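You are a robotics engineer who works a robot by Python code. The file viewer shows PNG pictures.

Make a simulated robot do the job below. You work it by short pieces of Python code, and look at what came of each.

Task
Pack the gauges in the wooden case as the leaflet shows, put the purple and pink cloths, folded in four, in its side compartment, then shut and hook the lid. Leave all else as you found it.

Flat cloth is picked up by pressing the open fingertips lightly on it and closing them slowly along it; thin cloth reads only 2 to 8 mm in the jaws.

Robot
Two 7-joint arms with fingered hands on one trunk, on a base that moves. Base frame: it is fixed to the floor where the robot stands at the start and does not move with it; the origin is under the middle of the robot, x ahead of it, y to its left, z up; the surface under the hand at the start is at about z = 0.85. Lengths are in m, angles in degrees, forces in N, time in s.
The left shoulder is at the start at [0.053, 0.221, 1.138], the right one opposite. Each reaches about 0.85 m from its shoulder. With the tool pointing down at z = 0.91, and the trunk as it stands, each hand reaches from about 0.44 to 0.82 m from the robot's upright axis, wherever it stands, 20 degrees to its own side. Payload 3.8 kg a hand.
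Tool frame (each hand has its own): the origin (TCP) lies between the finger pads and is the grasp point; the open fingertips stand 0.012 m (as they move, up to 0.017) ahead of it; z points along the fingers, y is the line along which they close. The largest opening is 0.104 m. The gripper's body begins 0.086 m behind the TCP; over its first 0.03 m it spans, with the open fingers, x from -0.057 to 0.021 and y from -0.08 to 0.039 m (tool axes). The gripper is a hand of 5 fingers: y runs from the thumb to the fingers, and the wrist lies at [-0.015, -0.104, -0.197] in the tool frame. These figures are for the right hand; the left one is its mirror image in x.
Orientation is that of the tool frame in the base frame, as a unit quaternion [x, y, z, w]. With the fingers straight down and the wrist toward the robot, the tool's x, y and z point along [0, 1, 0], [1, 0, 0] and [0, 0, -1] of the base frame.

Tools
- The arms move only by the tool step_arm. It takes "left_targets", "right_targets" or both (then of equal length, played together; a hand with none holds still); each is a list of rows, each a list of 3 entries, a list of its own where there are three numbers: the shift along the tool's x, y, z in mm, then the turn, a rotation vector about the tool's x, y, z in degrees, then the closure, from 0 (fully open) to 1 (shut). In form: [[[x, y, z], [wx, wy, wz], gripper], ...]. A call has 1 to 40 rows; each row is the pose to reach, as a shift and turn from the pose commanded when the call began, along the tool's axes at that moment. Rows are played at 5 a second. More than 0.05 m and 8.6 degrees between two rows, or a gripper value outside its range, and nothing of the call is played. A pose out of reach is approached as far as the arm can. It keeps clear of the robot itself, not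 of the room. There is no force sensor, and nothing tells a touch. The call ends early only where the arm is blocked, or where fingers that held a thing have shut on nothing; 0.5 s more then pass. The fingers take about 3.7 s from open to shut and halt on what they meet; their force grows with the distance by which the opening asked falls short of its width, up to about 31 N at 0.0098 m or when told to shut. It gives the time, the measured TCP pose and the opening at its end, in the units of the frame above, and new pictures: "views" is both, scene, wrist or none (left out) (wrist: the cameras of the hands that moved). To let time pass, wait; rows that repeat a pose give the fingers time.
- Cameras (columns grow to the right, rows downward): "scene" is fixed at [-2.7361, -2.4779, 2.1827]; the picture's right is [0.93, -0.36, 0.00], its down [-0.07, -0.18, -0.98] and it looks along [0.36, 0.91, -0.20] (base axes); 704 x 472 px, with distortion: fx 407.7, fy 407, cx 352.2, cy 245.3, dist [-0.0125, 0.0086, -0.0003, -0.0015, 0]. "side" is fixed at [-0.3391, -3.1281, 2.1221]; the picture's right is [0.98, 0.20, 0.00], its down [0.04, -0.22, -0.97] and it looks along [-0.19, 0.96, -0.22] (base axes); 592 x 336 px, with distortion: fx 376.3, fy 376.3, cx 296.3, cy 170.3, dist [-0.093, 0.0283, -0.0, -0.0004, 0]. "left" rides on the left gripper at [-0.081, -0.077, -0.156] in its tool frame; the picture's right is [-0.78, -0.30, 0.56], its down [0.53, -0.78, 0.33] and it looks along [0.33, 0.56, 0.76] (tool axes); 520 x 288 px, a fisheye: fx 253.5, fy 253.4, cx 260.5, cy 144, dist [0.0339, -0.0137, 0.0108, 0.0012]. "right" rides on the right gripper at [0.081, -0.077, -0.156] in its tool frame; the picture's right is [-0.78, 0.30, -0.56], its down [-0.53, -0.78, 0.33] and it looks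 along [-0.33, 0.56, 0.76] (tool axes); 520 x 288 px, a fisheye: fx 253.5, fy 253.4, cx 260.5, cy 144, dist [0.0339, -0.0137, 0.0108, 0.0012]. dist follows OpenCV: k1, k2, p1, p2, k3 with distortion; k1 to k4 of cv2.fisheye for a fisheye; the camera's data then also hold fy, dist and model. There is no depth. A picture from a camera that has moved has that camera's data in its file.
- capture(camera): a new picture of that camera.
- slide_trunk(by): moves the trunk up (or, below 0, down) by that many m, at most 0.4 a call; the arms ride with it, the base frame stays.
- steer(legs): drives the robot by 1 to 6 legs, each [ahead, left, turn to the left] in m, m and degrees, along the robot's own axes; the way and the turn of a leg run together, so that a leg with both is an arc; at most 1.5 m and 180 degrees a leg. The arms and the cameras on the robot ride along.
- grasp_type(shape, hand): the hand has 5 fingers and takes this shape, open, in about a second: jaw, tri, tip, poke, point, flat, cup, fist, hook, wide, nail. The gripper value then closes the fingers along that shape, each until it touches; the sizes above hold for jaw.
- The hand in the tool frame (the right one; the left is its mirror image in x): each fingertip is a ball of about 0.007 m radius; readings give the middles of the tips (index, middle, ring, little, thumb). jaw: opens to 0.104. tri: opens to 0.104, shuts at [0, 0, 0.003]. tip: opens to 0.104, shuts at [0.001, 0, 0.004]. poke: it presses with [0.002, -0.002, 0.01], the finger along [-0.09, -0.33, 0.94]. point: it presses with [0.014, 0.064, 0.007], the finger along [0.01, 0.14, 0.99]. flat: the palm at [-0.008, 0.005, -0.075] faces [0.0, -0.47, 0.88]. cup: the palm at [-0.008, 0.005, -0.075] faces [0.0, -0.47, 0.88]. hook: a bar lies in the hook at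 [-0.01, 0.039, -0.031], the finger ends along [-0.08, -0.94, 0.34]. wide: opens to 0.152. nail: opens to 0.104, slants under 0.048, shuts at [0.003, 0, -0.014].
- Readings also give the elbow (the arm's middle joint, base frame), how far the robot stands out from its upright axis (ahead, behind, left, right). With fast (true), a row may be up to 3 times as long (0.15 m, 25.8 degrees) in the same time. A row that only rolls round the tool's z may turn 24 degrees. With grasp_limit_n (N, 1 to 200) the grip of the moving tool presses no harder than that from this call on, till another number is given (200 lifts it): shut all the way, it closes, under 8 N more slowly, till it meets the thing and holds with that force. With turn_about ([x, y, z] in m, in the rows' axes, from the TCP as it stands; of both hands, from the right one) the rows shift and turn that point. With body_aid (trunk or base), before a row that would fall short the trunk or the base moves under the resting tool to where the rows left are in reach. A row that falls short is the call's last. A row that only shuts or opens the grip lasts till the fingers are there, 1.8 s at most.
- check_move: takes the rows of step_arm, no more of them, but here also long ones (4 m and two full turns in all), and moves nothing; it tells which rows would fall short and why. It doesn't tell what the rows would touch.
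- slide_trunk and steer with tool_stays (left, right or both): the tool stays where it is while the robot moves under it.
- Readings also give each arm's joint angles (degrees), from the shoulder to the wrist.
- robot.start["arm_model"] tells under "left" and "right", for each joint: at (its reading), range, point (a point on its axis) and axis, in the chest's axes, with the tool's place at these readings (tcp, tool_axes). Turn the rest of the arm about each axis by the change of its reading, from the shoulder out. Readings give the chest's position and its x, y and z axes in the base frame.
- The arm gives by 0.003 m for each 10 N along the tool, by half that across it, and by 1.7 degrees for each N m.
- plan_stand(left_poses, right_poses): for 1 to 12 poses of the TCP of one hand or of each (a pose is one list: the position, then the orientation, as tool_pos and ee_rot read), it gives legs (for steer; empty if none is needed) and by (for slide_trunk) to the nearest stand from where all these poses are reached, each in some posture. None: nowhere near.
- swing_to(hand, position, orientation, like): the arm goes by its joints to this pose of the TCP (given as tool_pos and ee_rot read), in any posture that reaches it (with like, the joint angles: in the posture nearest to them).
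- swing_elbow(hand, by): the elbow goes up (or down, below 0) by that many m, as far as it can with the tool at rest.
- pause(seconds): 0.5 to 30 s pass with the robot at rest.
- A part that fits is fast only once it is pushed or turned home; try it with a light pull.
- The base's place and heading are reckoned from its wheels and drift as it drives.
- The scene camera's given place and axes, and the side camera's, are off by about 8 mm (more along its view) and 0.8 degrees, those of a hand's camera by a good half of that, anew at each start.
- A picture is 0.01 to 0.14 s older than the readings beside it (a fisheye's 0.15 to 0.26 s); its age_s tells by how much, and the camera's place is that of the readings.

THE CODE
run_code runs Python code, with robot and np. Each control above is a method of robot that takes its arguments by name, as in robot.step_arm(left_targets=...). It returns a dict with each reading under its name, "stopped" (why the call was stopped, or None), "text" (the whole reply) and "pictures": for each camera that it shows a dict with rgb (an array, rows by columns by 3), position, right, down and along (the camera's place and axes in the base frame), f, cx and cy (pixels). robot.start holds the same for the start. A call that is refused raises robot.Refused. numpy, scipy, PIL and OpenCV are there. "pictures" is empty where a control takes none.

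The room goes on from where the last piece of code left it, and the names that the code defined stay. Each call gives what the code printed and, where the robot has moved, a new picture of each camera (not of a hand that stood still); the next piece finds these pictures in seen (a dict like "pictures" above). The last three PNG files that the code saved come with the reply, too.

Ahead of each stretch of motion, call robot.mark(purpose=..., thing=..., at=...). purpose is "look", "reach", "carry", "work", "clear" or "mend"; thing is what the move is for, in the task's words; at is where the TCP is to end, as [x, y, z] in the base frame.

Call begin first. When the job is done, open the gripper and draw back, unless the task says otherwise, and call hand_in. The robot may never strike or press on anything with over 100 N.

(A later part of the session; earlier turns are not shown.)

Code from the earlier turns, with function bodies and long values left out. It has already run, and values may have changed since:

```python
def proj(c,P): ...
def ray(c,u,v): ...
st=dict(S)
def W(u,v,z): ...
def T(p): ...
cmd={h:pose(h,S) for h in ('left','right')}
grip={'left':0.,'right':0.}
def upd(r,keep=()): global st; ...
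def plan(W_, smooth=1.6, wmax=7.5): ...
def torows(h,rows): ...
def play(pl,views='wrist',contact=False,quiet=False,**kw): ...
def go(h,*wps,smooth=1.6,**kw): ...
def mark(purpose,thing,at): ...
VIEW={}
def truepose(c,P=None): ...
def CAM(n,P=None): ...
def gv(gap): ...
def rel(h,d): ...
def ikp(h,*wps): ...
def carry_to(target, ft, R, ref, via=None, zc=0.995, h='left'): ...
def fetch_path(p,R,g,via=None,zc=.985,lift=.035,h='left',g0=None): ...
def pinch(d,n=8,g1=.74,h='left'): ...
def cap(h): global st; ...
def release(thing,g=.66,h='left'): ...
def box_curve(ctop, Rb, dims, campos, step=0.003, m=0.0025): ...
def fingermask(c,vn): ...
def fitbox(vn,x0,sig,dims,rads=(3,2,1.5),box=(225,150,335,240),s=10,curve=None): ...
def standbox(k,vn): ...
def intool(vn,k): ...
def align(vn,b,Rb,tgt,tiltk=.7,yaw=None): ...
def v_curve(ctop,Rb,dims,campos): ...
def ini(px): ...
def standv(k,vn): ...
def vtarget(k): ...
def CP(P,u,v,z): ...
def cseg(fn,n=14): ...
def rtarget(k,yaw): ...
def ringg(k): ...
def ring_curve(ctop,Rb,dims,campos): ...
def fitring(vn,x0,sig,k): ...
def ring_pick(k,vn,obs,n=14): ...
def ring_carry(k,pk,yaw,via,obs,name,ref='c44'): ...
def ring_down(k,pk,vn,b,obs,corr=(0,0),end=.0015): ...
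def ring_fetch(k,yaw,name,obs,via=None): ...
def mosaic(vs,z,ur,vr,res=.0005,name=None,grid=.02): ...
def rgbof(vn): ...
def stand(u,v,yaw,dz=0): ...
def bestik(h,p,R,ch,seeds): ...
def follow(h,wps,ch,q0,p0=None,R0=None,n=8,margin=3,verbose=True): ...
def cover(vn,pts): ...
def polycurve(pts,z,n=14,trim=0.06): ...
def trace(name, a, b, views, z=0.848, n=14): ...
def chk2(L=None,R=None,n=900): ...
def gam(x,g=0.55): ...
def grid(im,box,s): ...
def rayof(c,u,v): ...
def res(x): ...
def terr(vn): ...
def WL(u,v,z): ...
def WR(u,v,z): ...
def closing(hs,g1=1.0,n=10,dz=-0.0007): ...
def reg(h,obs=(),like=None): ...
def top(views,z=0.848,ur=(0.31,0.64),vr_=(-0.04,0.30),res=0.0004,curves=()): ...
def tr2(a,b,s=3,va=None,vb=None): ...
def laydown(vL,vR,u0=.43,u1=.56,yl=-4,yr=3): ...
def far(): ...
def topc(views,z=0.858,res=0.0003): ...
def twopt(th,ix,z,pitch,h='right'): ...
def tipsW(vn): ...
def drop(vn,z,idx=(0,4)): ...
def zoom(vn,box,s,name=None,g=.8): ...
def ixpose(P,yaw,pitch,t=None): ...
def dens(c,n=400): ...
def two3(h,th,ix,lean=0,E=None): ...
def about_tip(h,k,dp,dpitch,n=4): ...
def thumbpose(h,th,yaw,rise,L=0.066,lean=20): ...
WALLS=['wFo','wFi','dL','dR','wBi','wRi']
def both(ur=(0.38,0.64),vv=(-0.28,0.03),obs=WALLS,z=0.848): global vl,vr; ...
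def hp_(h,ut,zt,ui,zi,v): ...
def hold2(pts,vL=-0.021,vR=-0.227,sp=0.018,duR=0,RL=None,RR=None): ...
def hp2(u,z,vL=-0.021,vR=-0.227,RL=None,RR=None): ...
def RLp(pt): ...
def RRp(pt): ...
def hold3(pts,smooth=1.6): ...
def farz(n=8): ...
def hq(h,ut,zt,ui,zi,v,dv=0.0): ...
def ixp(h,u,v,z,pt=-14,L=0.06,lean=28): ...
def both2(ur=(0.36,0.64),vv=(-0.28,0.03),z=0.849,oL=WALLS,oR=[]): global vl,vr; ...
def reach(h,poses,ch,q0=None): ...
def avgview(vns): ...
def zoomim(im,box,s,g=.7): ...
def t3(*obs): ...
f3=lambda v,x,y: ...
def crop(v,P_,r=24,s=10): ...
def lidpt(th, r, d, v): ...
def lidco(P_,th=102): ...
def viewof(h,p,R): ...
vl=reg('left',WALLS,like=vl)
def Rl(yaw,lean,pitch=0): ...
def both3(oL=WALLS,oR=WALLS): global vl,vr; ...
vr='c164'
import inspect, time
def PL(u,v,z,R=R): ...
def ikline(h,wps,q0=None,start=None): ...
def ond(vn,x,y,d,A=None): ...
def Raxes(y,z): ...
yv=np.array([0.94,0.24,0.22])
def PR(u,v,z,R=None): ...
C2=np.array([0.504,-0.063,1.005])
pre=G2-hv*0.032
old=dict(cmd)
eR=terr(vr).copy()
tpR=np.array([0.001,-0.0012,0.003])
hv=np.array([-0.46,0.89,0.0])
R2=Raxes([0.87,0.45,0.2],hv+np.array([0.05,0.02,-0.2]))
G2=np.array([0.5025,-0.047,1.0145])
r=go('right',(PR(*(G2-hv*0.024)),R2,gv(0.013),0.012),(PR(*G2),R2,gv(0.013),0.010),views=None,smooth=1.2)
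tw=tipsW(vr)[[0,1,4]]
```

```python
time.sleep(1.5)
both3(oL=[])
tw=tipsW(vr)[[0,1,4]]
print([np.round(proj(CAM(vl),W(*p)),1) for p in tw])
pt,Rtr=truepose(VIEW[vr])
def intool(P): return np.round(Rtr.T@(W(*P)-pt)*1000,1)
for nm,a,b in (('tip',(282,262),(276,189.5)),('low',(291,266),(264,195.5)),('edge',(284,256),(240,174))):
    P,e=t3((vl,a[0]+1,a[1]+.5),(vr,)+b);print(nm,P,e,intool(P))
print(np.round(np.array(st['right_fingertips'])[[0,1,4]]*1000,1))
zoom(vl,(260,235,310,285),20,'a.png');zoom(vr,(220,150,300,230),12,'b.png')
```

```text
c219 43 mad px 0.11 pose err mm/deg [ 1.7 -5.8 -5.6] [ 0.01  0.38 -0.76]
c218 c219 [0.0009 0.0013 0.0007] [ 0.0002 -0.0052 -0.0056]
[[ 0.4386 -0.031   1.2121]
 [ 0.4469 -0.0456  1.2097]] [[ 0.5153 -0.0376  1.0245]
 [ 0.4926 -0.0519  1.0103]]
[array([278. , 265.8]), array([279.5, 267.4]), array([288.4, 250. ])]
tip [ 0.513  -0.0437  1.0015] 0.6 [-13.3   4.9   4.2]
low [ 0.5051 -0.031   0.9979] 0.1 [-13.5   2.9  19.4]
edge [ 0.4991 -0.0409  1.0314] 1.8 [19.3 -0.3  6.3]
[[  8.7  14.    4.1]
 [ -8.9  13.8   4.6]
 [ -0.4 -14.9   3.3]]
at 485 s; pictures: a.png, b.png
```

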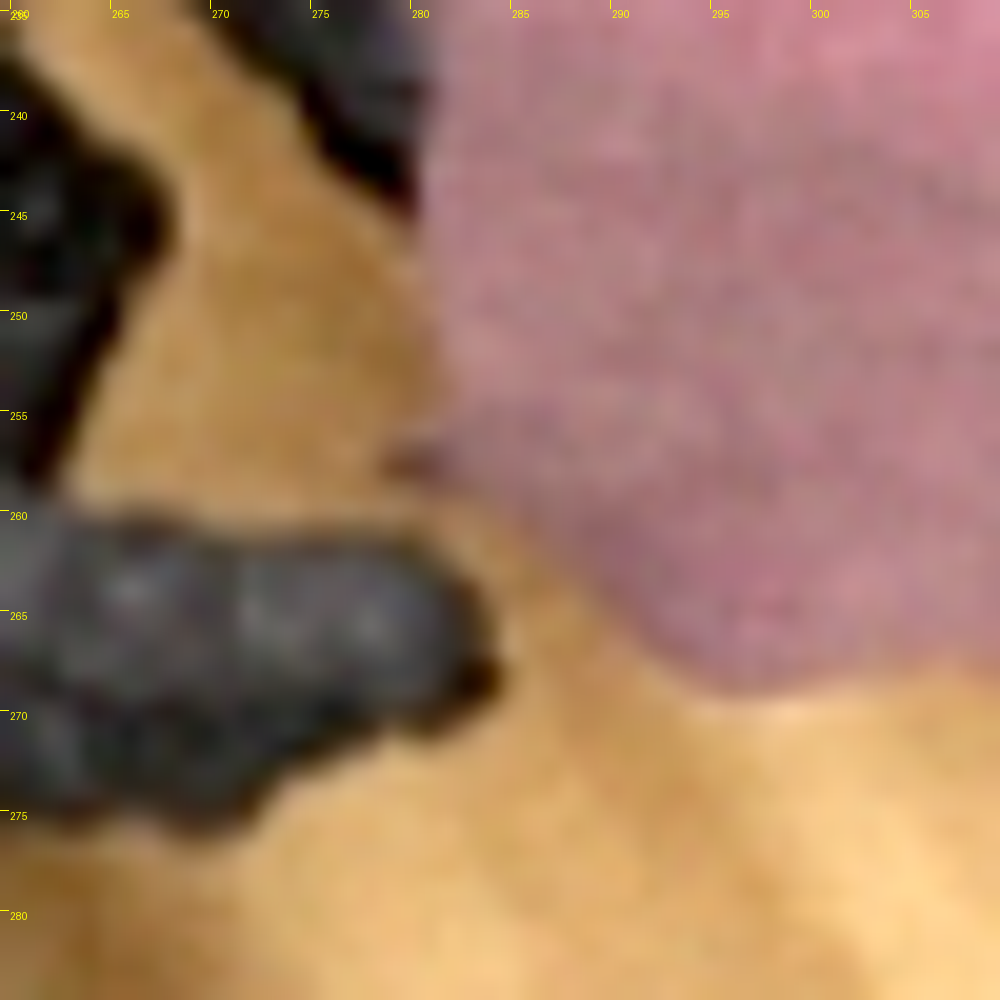

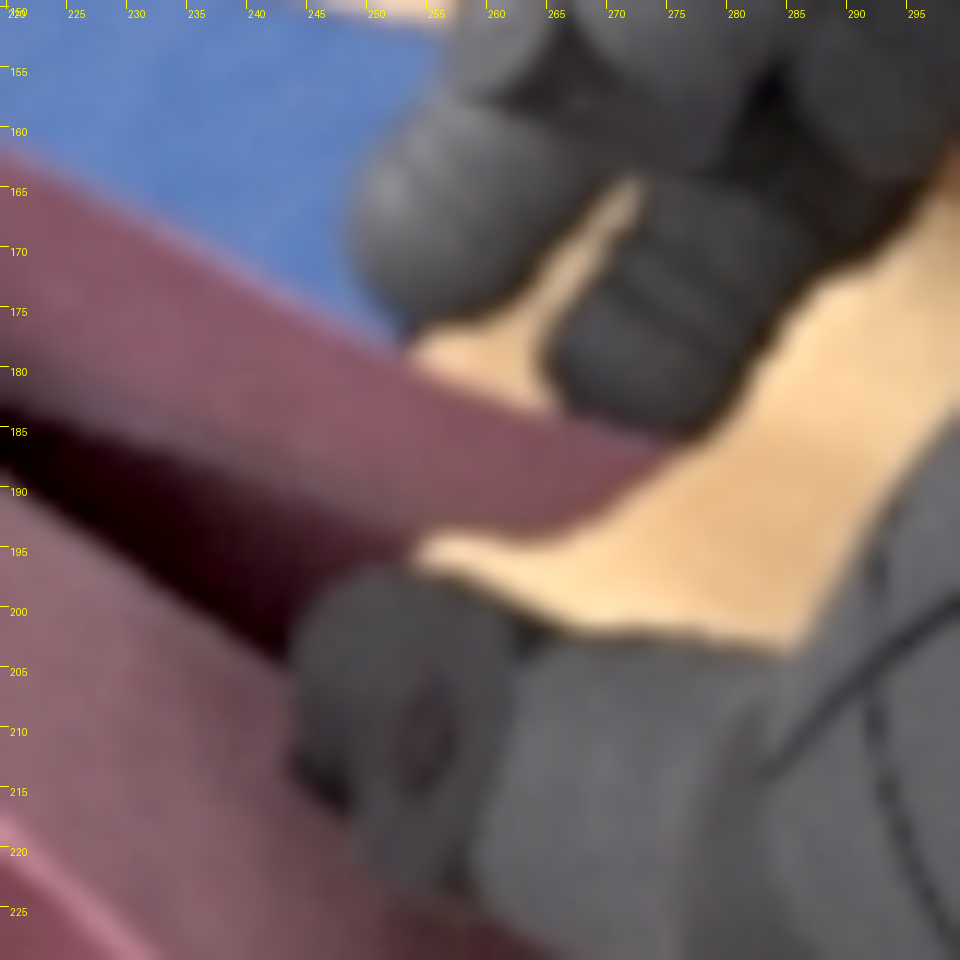

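```python
P,e=t3((vl,279.5,258),(vr,277,186));print(P,e,intool(P))
p,Rc=cmd['right']
mark('mend','pink cloth second corner',p+Rc@np.array([-0.001,0.001,0.008]))
r=play({'right':[(p+Rc@np.array([-0.0005,0.0005,0.004]),Rc,grip['right']),(p+Rc@np.array([-0.001,0.001,0.008]),Rc,grip['right']),(p+Rc@np.array([-0.001,0.001,0.008]),Rc,1.0)]},views=None,contact=True,grasp_limit_n=12)
both3(oL=[])
print(np.round(np.array(st['right_fingertips'])[[0,1,4]]*1000,1))
zoom(vl,(245,205,325,288),13,'a.png');zoom(vr,(190,140,300,250),9,'b.png')
```

```text
[ 0.5129 -0.0512  1.0077] 1.5 [-8.1  2.7 -3.6]
right T [ 0.5041 -0.0351  1.0177] yaw,pitch,roll [27.2 11.7 78.2] gap 0.0 q [49.8, 46.8, -44.8, 95.7, 138.7, -45.7, -3.4] t 487.3
   err mm [-0.4  0.6  0.3] rows 3
c221 43 mad px 0.15 pose err mm/deg [ 1.5 -5.5 -6. ] [ 0.06  0.41 -0.74]
c220 c221 [0.0009 0.0013 0.0007] [-0.0001 -0.0049 -0.006 ]
[[ 0.4385 -0.0311  1.212 ]
 [ 0.4469 -0.0457  1.2096]] [[ 0.4998 -0.0361  1.0211]
 [ 0.4966 -0.039   1.0101]]
[[10.5 -0.2  3.3]
 [-6.3  4.2  5.8]
 [ 0.5 -6.5  4.2]]
at 489 s; pictures: scene, right, side, a.png, b.png
```

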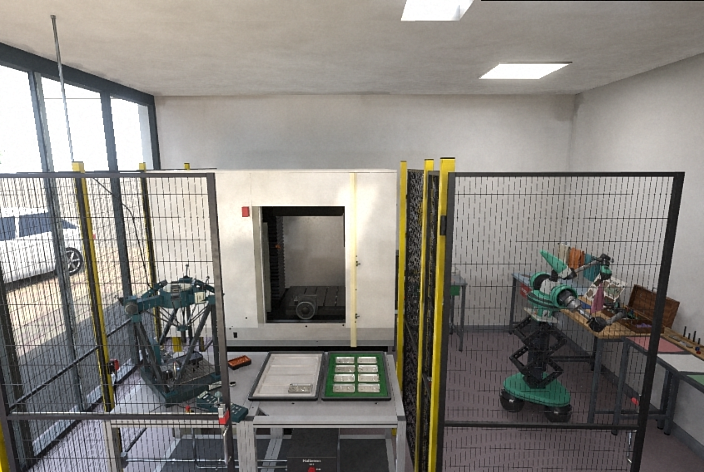

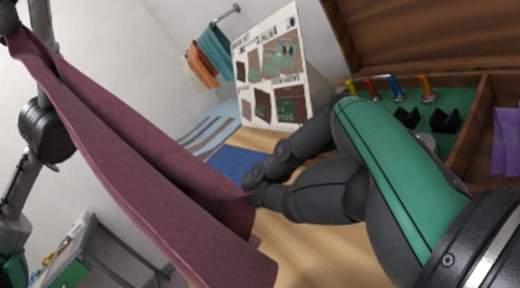

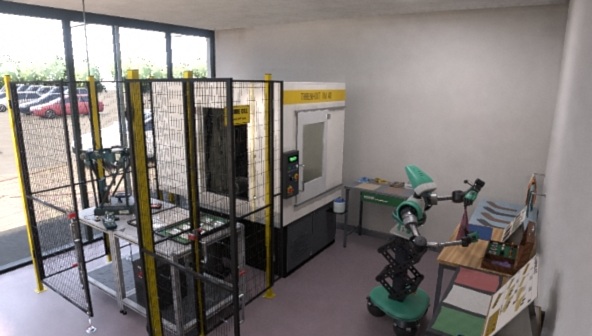

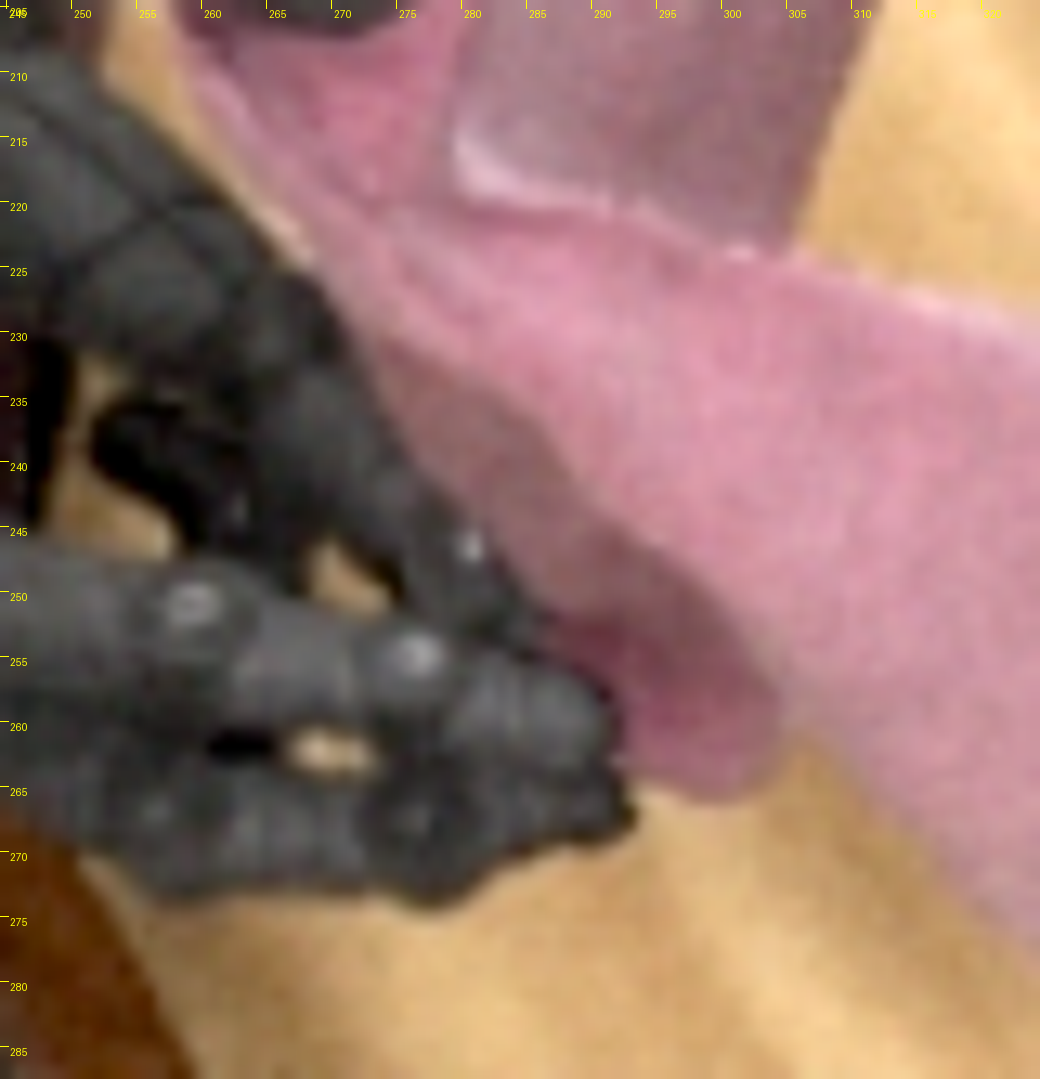

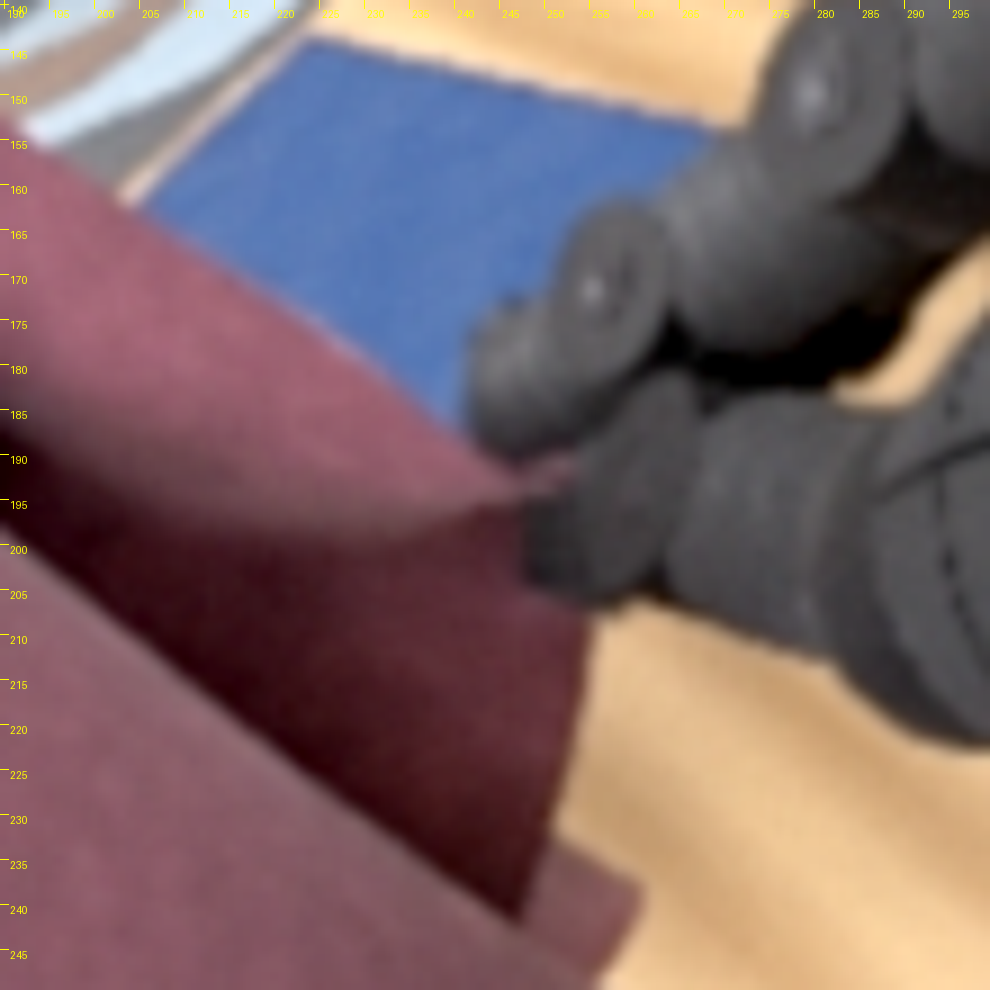

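```python
Lw=[(W(0.45,-0.03,1.195),Rl(-95,-10,3),1.0,0.025),(W(0.45,-0.012,1.15),Rl(-80,-10,3),1.0,0.025)]
Rw=[(W(0.49,-0.13,1.06),Rl(15,55,8),1.0,0.025),(W(0.454,-0.218,1.15),Rl(0,15,5),1.0,0.025)]
pl=plan({'left':Lw,'right':Rw},smooth=3)
print(len(pl['left']),[round(float(np.linalg.norm(a[0]-b[0])),3) for a,b in zip(pl['left'],pl['right'])])
t=robot.check_move(**{h+'_targets':torows(h,pl[h]) for h in pl})['text'];print(t[:300])
if t.startswith('every'):
    mark('work','pink cloth',W(0.454,-0.218,1.15))
    r=play(pl,views=None)
    time.sleep(2)
    both3(oL=[]);farz()
    print(st['left_fingertips'],st['right_fingertips'])
```

```text
13 [0.202, 0.195, 0.186, 0.177, 0.172, 0.167, 0.165, 0.165, 0.171, 0.182, 0.194, 0.202, 0.206]
every row is in reach
left fingertips at the last pose, as now bent (base frame): [[0.413, -0.164, 1.15], [0.435, -0.173, 1.205], [0.452, -0.172, 1.21], [0.465, -0.174, 1.213], [0.422, -0.178, 1.147]]
right fingertips at the last pose, as now bent (base frame): [[0.35, -0.357, 1.15], [0.348, -0.373,
left T [ 0.4496 -0.0134  1.1499] yaw,pitch,roll [-79.8   3.2 -10.1] gap 0.0 q [99.6, 29.3, -58.8, 90.6, 110.9, -84.8, -9.9] t 493.9
   err mm [-0.4 -1.4 -0.1] rows 13
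right T [ 0.453  -0.2174  1.1501] yaw,pitch,roll [-1.2  4.9 14.9] gap 0.0 q [92.1, 73.9, -46.7, 125.3, 84.9, -85.1, 56.0] t 493.9
   err mm [-1.   0.6  0.1] rows 13
c223 101 mad px 0.23 pose err mm/deg [-0.1 -4.7 -4.9] [ 0.18  0.22 -0.78]
c222 c223 [0.0009 0.0013 0.0007] [-0.0015 -0.0042 -0.0049]
[[ 0.4447 -0.0053  1.1501]
 [ 0.4576 -0.0165  1.1495]] [[ 0.4517 -0.2106  1.1447]
 [ 0.4482 -0.2226  1.1408]]
[[-0.0044, -0.0076, 0.0009], [0.0091, 0.0, -0.0578], [0.0243, -0.0039, -0.0667], [0.0374, -0.0044, -0.0708], [0.0064, 0.0056, 0.0003]] [[0.0105, -0.0002, 0.0033], [-0.0062, 0.0049, 0.007], [-0.0248, -0.0045, -0.0656], [-0.0367, -0.0061, -0.0697], [-0.0022, -0.0036, 0.0037]]
at 495 s; pictures: scene, right, left, side, a.png, b.png, f.png
```

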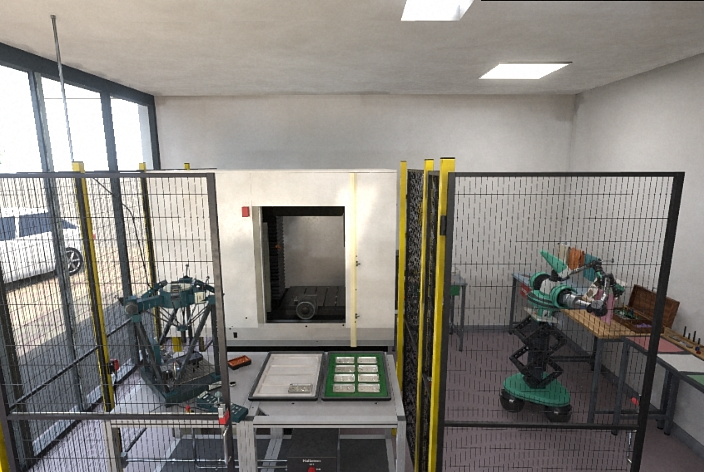

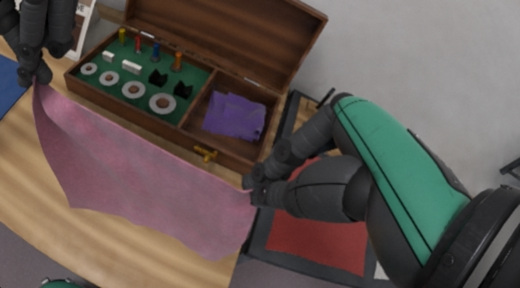

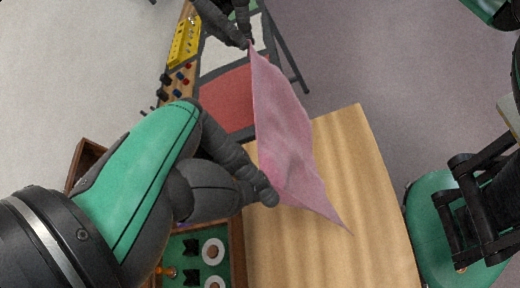

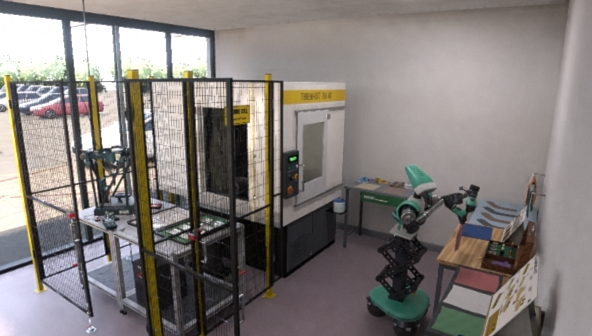

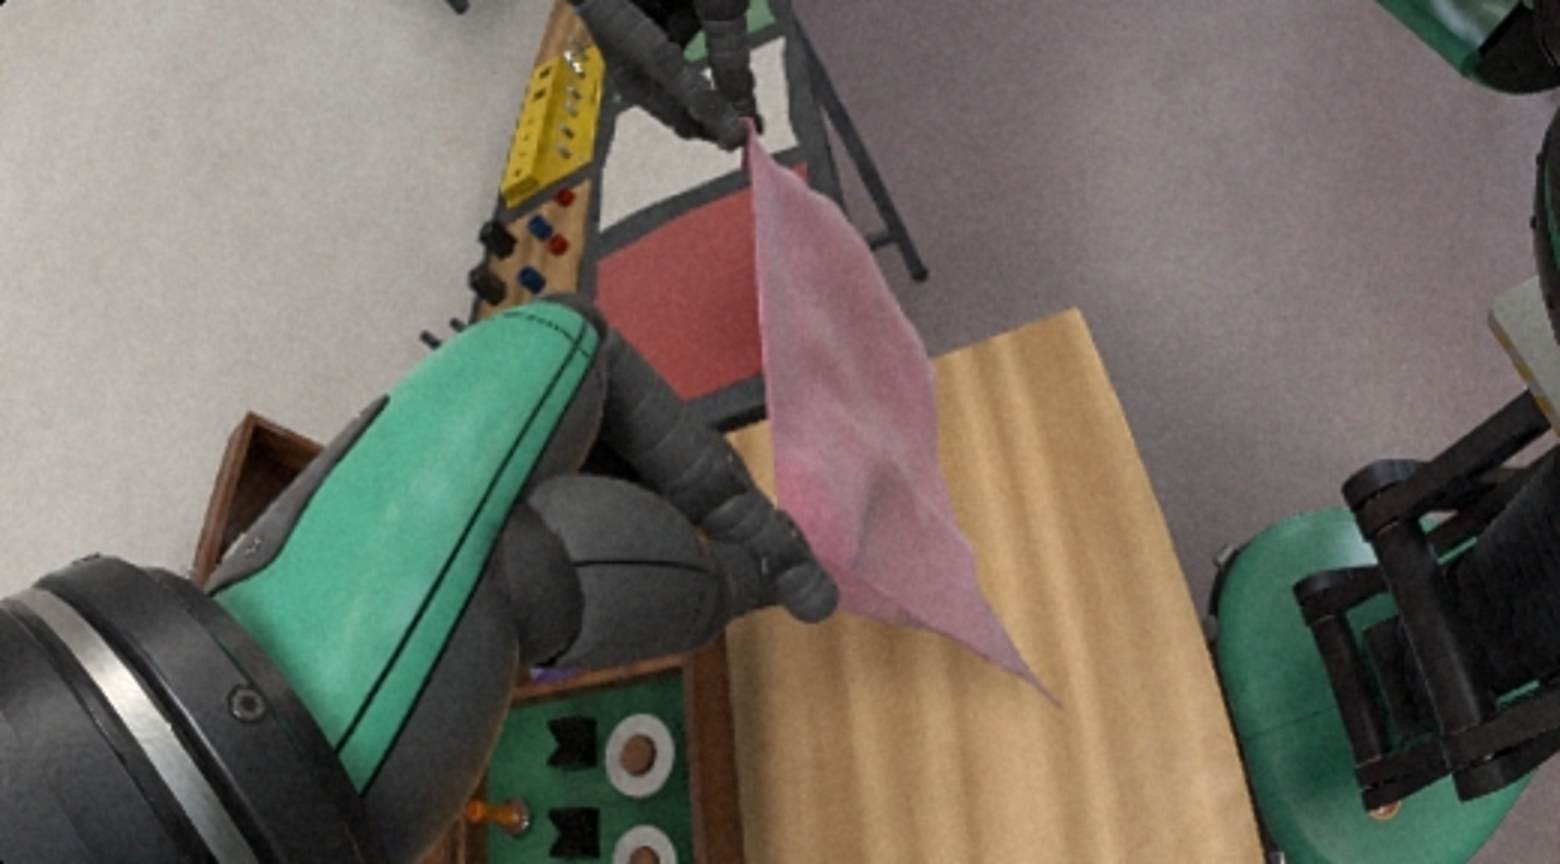

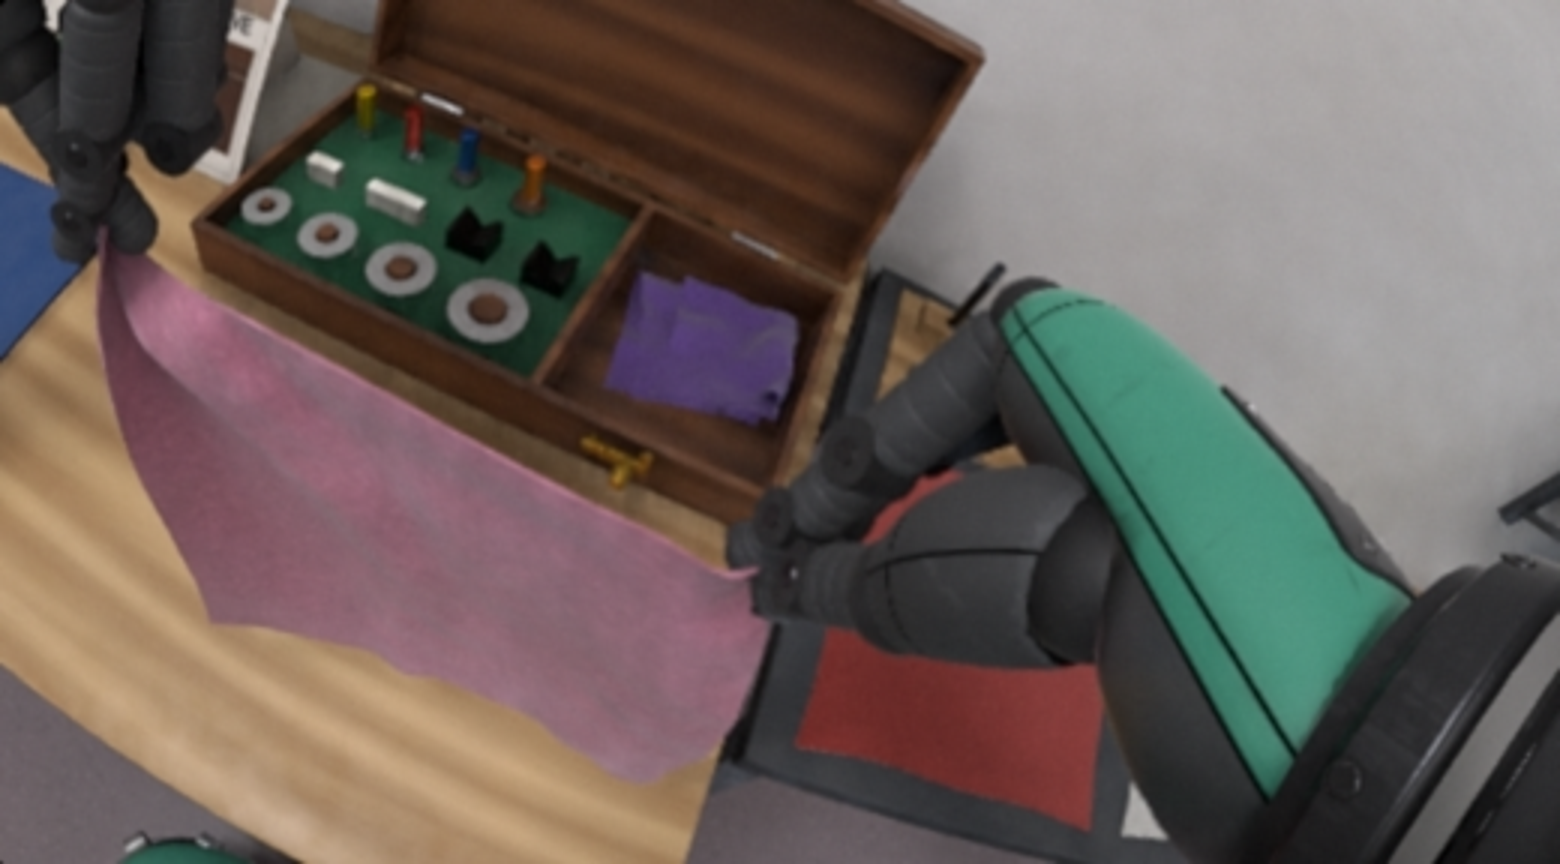

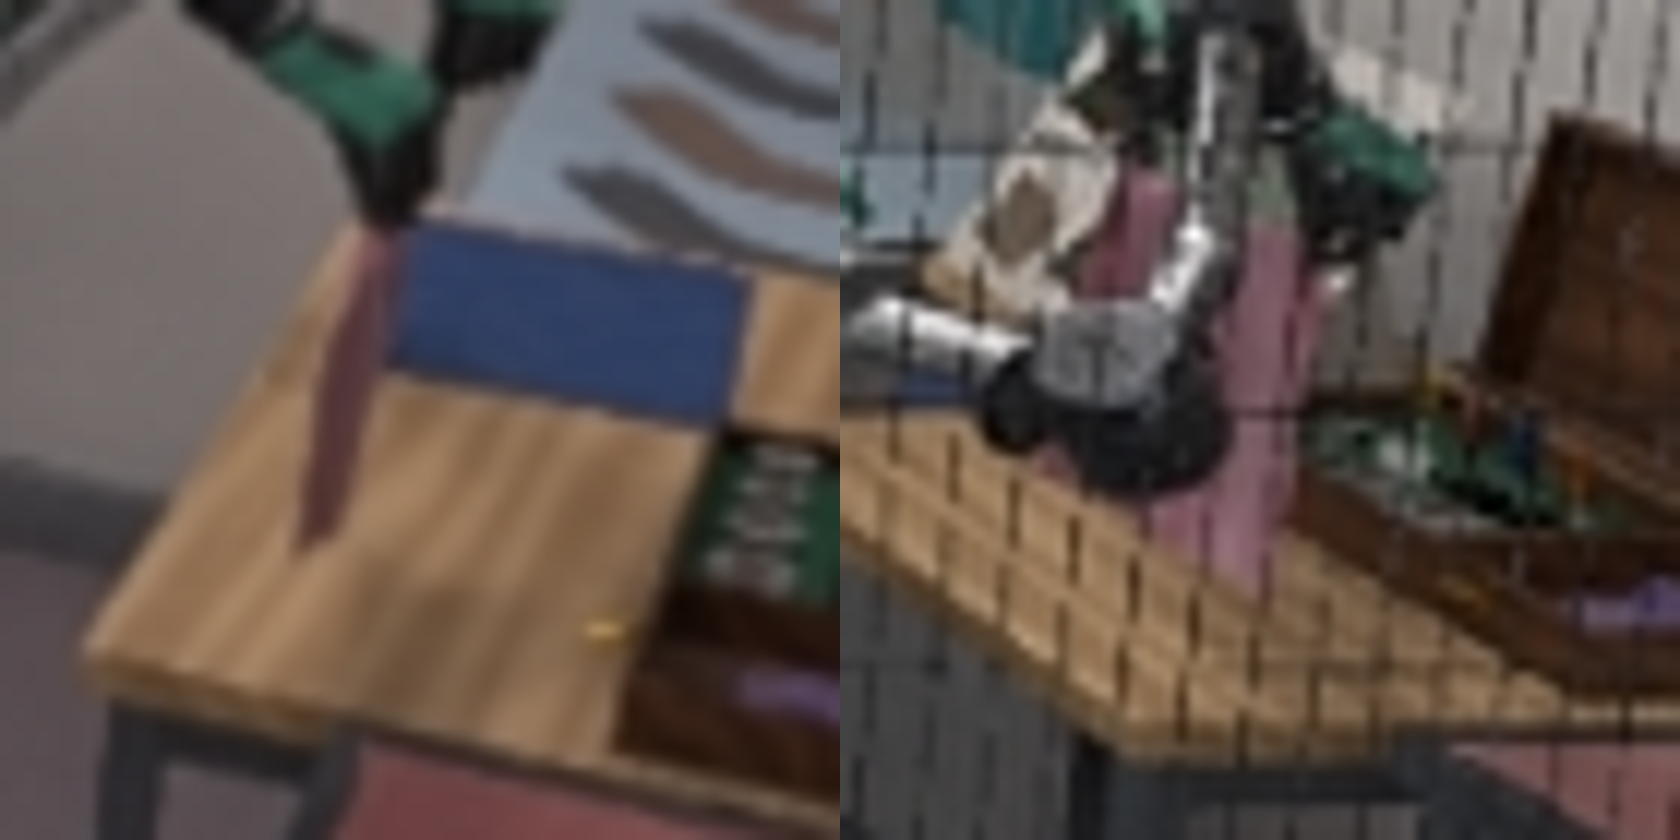

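```python
time.sleep(1.5)
both3(oL=[])
zoom(vl,(230,25,370,250),5,'c.png')
print('BL',t3(f3(vl,1062,708),f3(vr,212,622)))
print('BR',t3(f3(vl,935,370),f3(vr,645,780)))
def onu(vn,x,y,u):
    c=CAM(vn);r=ray(c,x,y);o=T(np.array(c['position']));d=T(np.array(c['position'])+r)-o;return o+d*(u-o[0])/d[0]
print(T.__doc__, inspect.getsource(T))
for px in ((105,245),(150,258),(215,305),(400,400),(600,505),(725,570),(757,570)):
    print(px,[np.round(onu(vr,px[0]/3-.5,px[1]/3-.5,u),3) for u in (0.452,0.462)])
```

```text
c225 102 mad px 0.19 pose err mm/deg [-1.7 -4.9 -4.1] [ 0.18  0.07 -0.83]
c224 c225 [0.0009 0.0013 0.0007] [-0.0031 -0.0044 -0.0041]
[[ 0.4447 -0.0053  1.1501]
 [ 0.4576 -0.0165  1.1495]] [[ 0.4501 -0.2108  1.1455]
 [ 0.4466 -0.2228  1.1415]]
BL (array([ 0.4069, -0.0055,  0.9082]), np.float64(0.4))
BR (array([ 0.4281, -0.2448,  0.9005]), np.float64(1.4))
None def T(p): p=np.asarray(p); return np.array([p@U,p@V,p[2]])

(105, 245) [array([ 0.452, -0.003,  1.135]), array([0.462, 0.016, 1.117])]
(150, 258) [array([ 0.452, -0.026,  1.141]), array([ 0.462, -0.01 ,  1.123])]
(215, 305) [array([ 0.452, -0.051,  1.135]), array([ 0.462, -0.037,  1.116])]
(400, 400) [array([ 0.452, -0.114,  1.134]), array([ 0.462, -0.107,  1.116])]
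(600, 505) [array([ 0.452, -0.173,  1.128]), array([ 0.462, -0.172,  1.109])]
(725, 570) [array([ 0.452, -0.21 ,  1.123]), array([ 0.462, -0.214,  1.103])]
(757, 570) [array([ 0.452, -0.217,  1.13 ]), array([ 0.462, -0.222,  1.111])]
at 495 s; pictures: a.png, b.png, c.png
```

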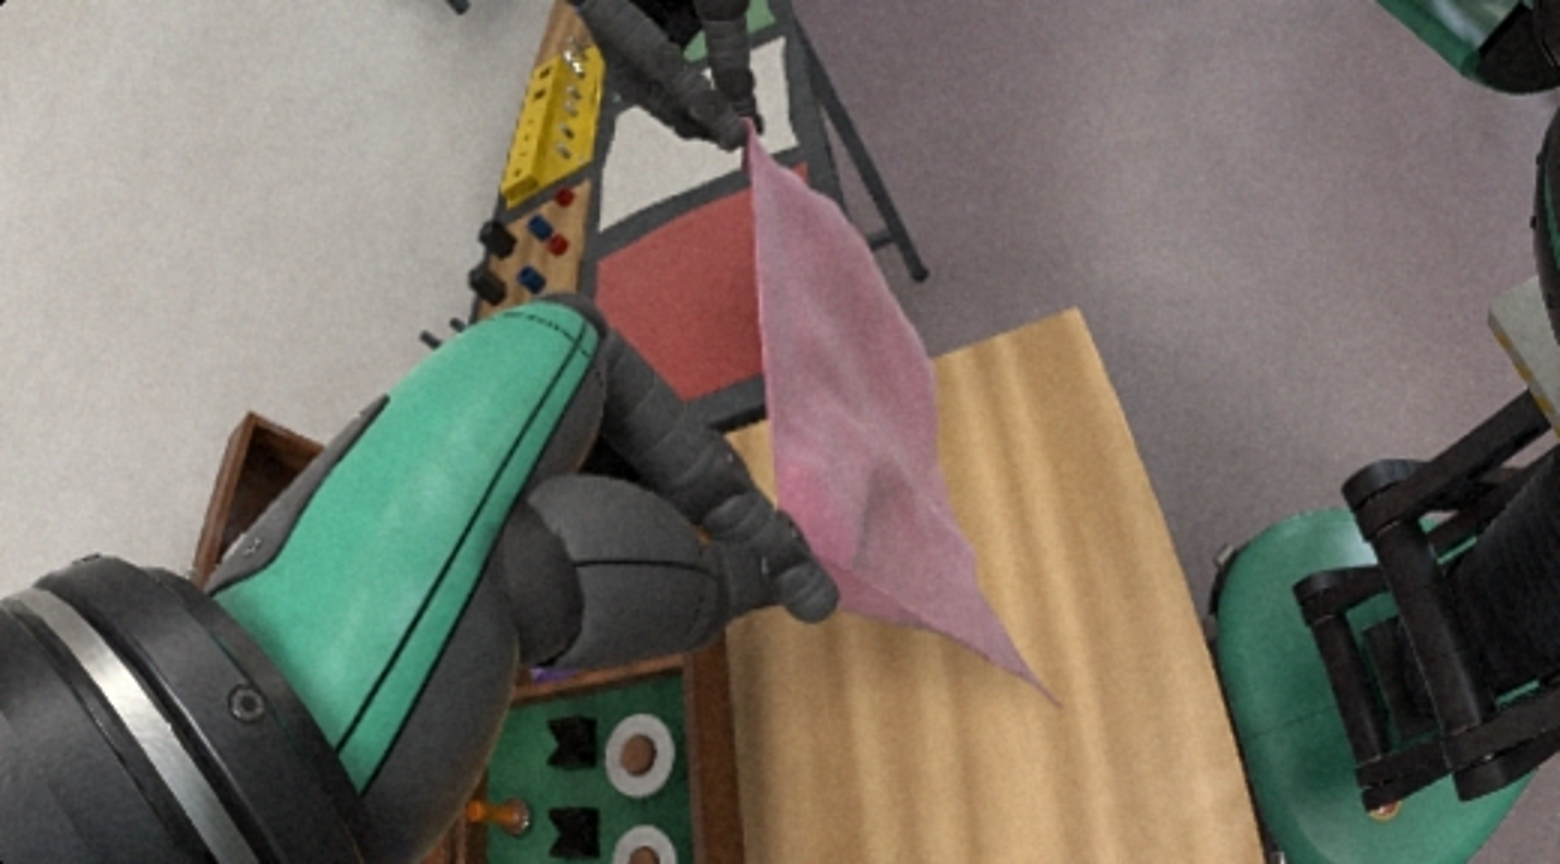

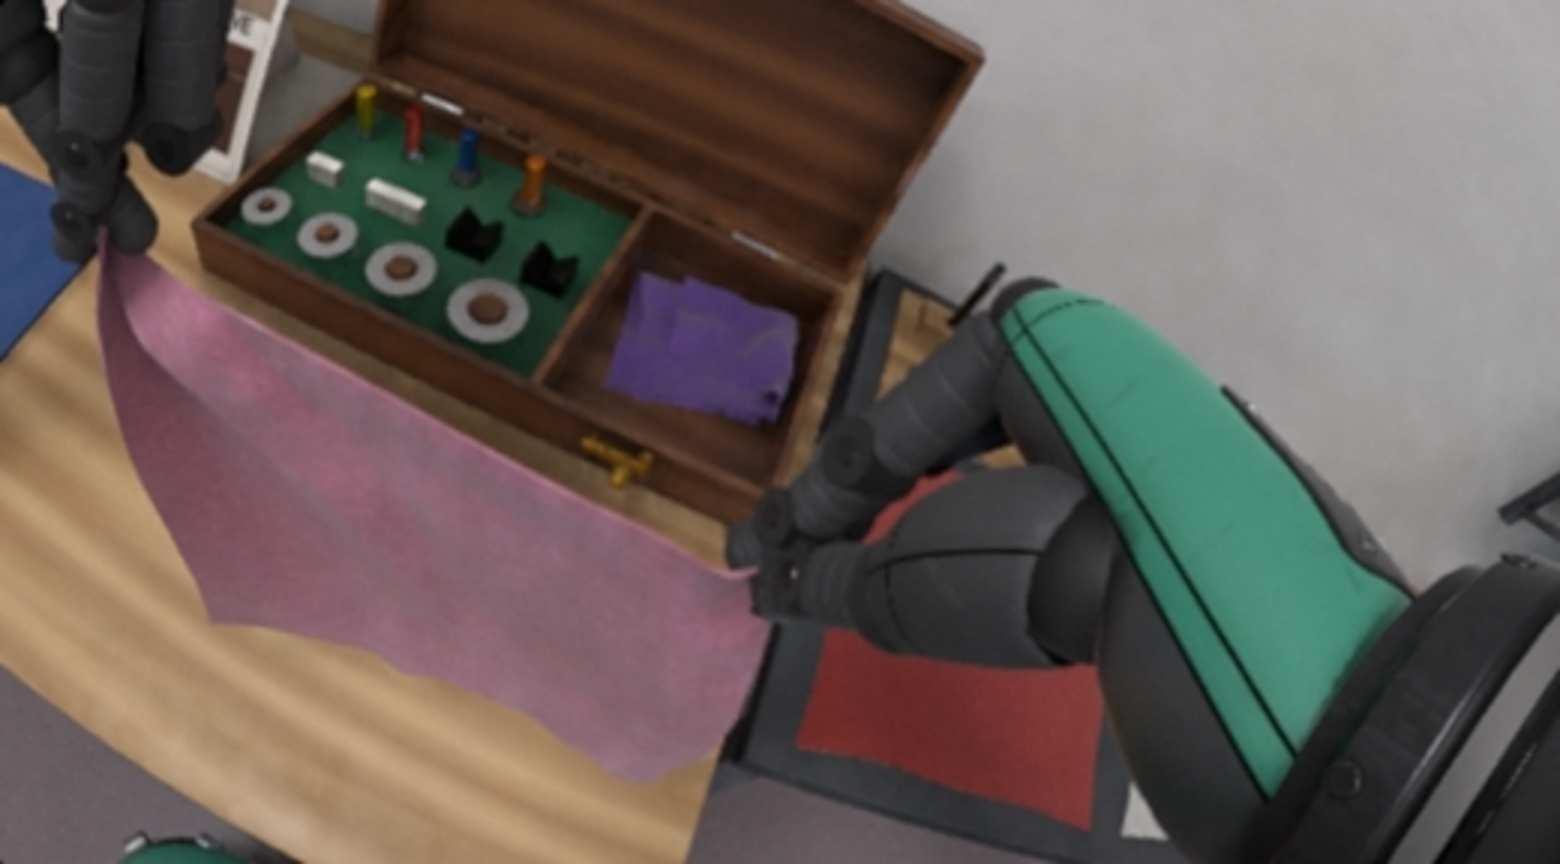

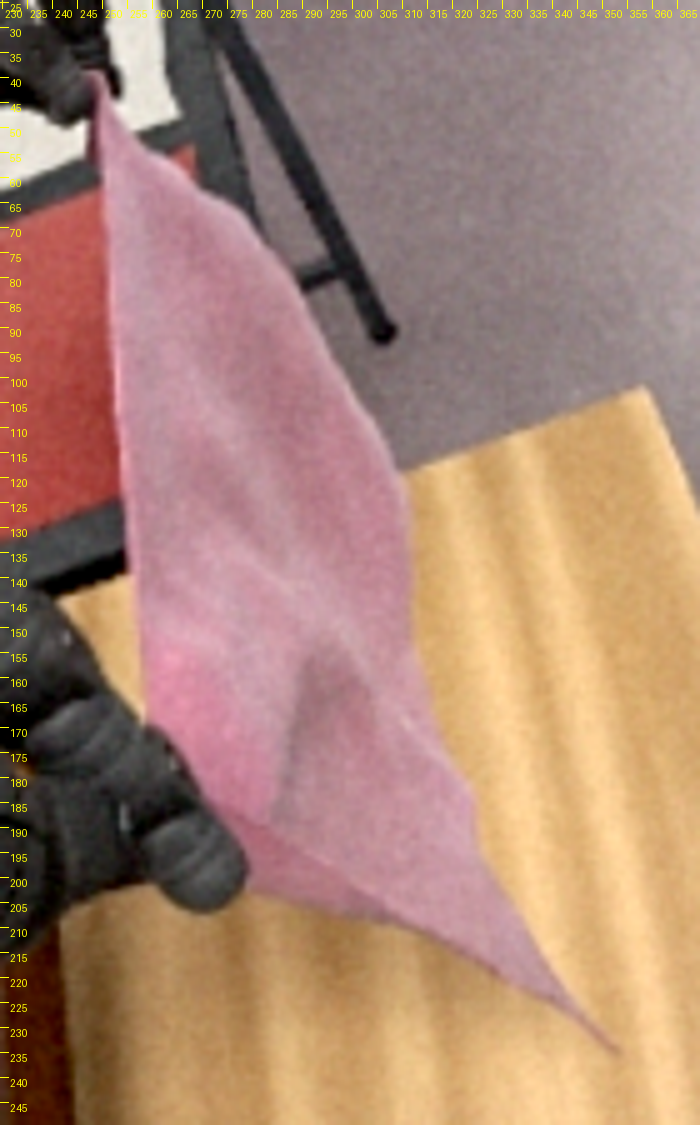

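```python
ZT=0.848
eL=np.array([0.002,0.0,-0.001]);eR=np.array([-0.003,-0.005,-0.0045])
tL=np.array([0.001,-0.001,0.0006]);tR=np.array([0.002,-0.001,0.004])
def hold4(pts,smooth=1.6):
    W_={'left':[],'right':[]}
    for w in pts:
        u,h,tilt,sp=w[:4];vv=w[4] if len(w)>4 else (-0.006,-0.228);du=w[5] if len(w)>5 else 0
        RL_=Rl(-80,tilt-5,3);RR_=Rl(0,15,tilt)
        W_['left'].append((W(*(np.array([u,vv[0],ZT+h])-eL))-RL_@tL,RL_,1.0,sp))
        W_['right'].append((W(*(np.array([u+du,vv[1],ZT+h])-eR))-RR_@tR,RR_,1.0,sp))
    return plan(W_,smooth)
A1=[(0.395,0.256,0,0.02),(0.43,0.240,0,0.014),(0.475,0.217,0,0.014),(0.515,0.18,0,0.016),(0.55,0.135,0,0.016)]
A2=[(0.515,0.112,5,0.016),(0.47,0.085,10,0.016),(0.442,0.045,15,0.014),(0.43,0.018,18,0.01)]
for pts in (A1,A1+A2):
    pl=hold4(pts);print(len(pl['left']))
    t=robot.check_move(**{h+'_targets':torows(h,pl[h][-40:]) for h in pl})['text'];print(t[:400])
print(st['chest'] if 'chest' in st else [k for k in st])
```

```text
19
every row is in reach
left fingertips at the last pose, as now bent (base frame): [[0.507, -0.193, 0.985], [0.524, -0.201, 1.042], [0.541, -0.2, 1.048], [0.553, -0.201, 1.052], [0.515, -0.209, 0.984]]
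right fingertips at the last pose, as now bent (base frame): [[0.441, -0.4, 0.991], [0.44, -0.415, 0.983], [0.418, -0.447, 1.048], [0.412, -0.458, 1.049], [0.433, -0.409, 0.987]]
31
every row is in reach
left fingertips at the last pose, as now bent (base frame): [[0.396, -0.149, 0.866], [0.394, -0.154, 0.925], [0.408, -0.153, 0.937], [0.419, -0.154, 0.944], [0.403, -0.165, 0.869]]
right fingertips at the last pose, as now bent (base frame): [[0.328, -0.357, 0.874], [0.329, -0.373, 0.868], [0.287, -0.395, 0.927], [0.279, -0.406, 0.927], [0.321, -0.366, 0.869]]
['stopped', 'text', 't', 'left_tool_pos', 'left_ee_rot', 'left_finger_gap', 'left_shape', 'left_fingertips', 'left_joint angles', 'left_elbow', 'right_tool_pos', 'right_ee_rot', 'right_finger_gap', 'right_shape', 'right_fingertips', 'right_joint angles', 'right_elbow', 'trunk travel left (down, up)', 'robot x, y, heading', 'stands out', 'chest position', 'chest axes', 'pictures', 'arm_model', "left joints allow a turn about the tool's z of", 'taken', "right joints allow a turn about the tool's z of", 'stopped in row 2 (right hand)', 'stopped in row 4 (right hand)', 'stopped in row 21 (left hand)']
at 495 s; pictures: scene, side
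```

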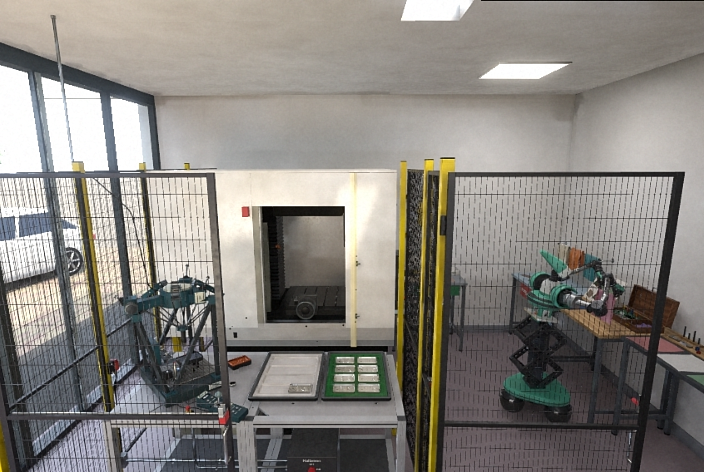

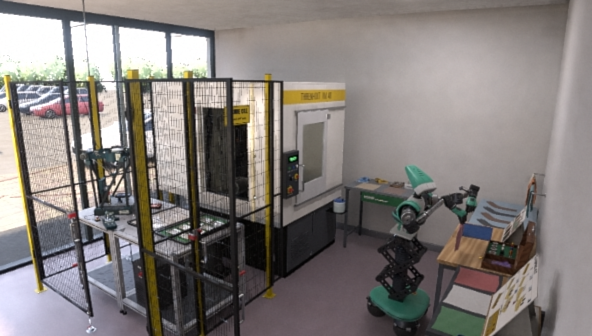

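```python
pl=hold4(A1)
mark('work','pink cloth',pl['right'][-1][0])
r=play(pl,views=None)
time.sleep(1)
both2(ur=(0.34,0.62),vv=(-0.29,0.05),oL=[],oR=WALLS)
print(st['left_fingertips'][0::4],st['right_fingertips'][0::4])
```

```text
left T [ 0.548  -0.0057  0.9844] yaw,pitch,roll [-79.9   2.8  -5. ] gap 0.0 q [85.7, 26.5, -65.2, 78.7, 99.2, -74.1, -30.9] t 499.6
   err mm [ 0.8  1.4 -0.3] rows 19
right T [ 0.5548 -0.226   0.9907] yaw,pitch,roll [-0.1  0.  15.5] gap 0.0 q [77.2, 66.8, -59.3, 110.4, 71.2, -66.2, 47.6] t 499.6
   err mm [ 0.8 -0.  -0.1] rows 19
c227 78 mad px 0.16 pose err mm/deg [-2.6 -7.6 -4.3] [-0.02 -0.12 -0.85]
c226 c227 [0.0009 0.0014 0.0007] [-0.0039 -0.007  -0.0043]
[[ 0.5509 -0.2219  0.986 ]
 [ 0.5465 -0.2341  0.9812]]
[[-0.0065, 0.0004, 0.0028], [0.0052, 0.0001, 0.0001]] [[0.0105, -0.0002, 0.0033], [-0.0026, -0.0044, 0.0047]]
at 500 s; pictures: scene, right, left, side, a.png, b.png, c.png
```

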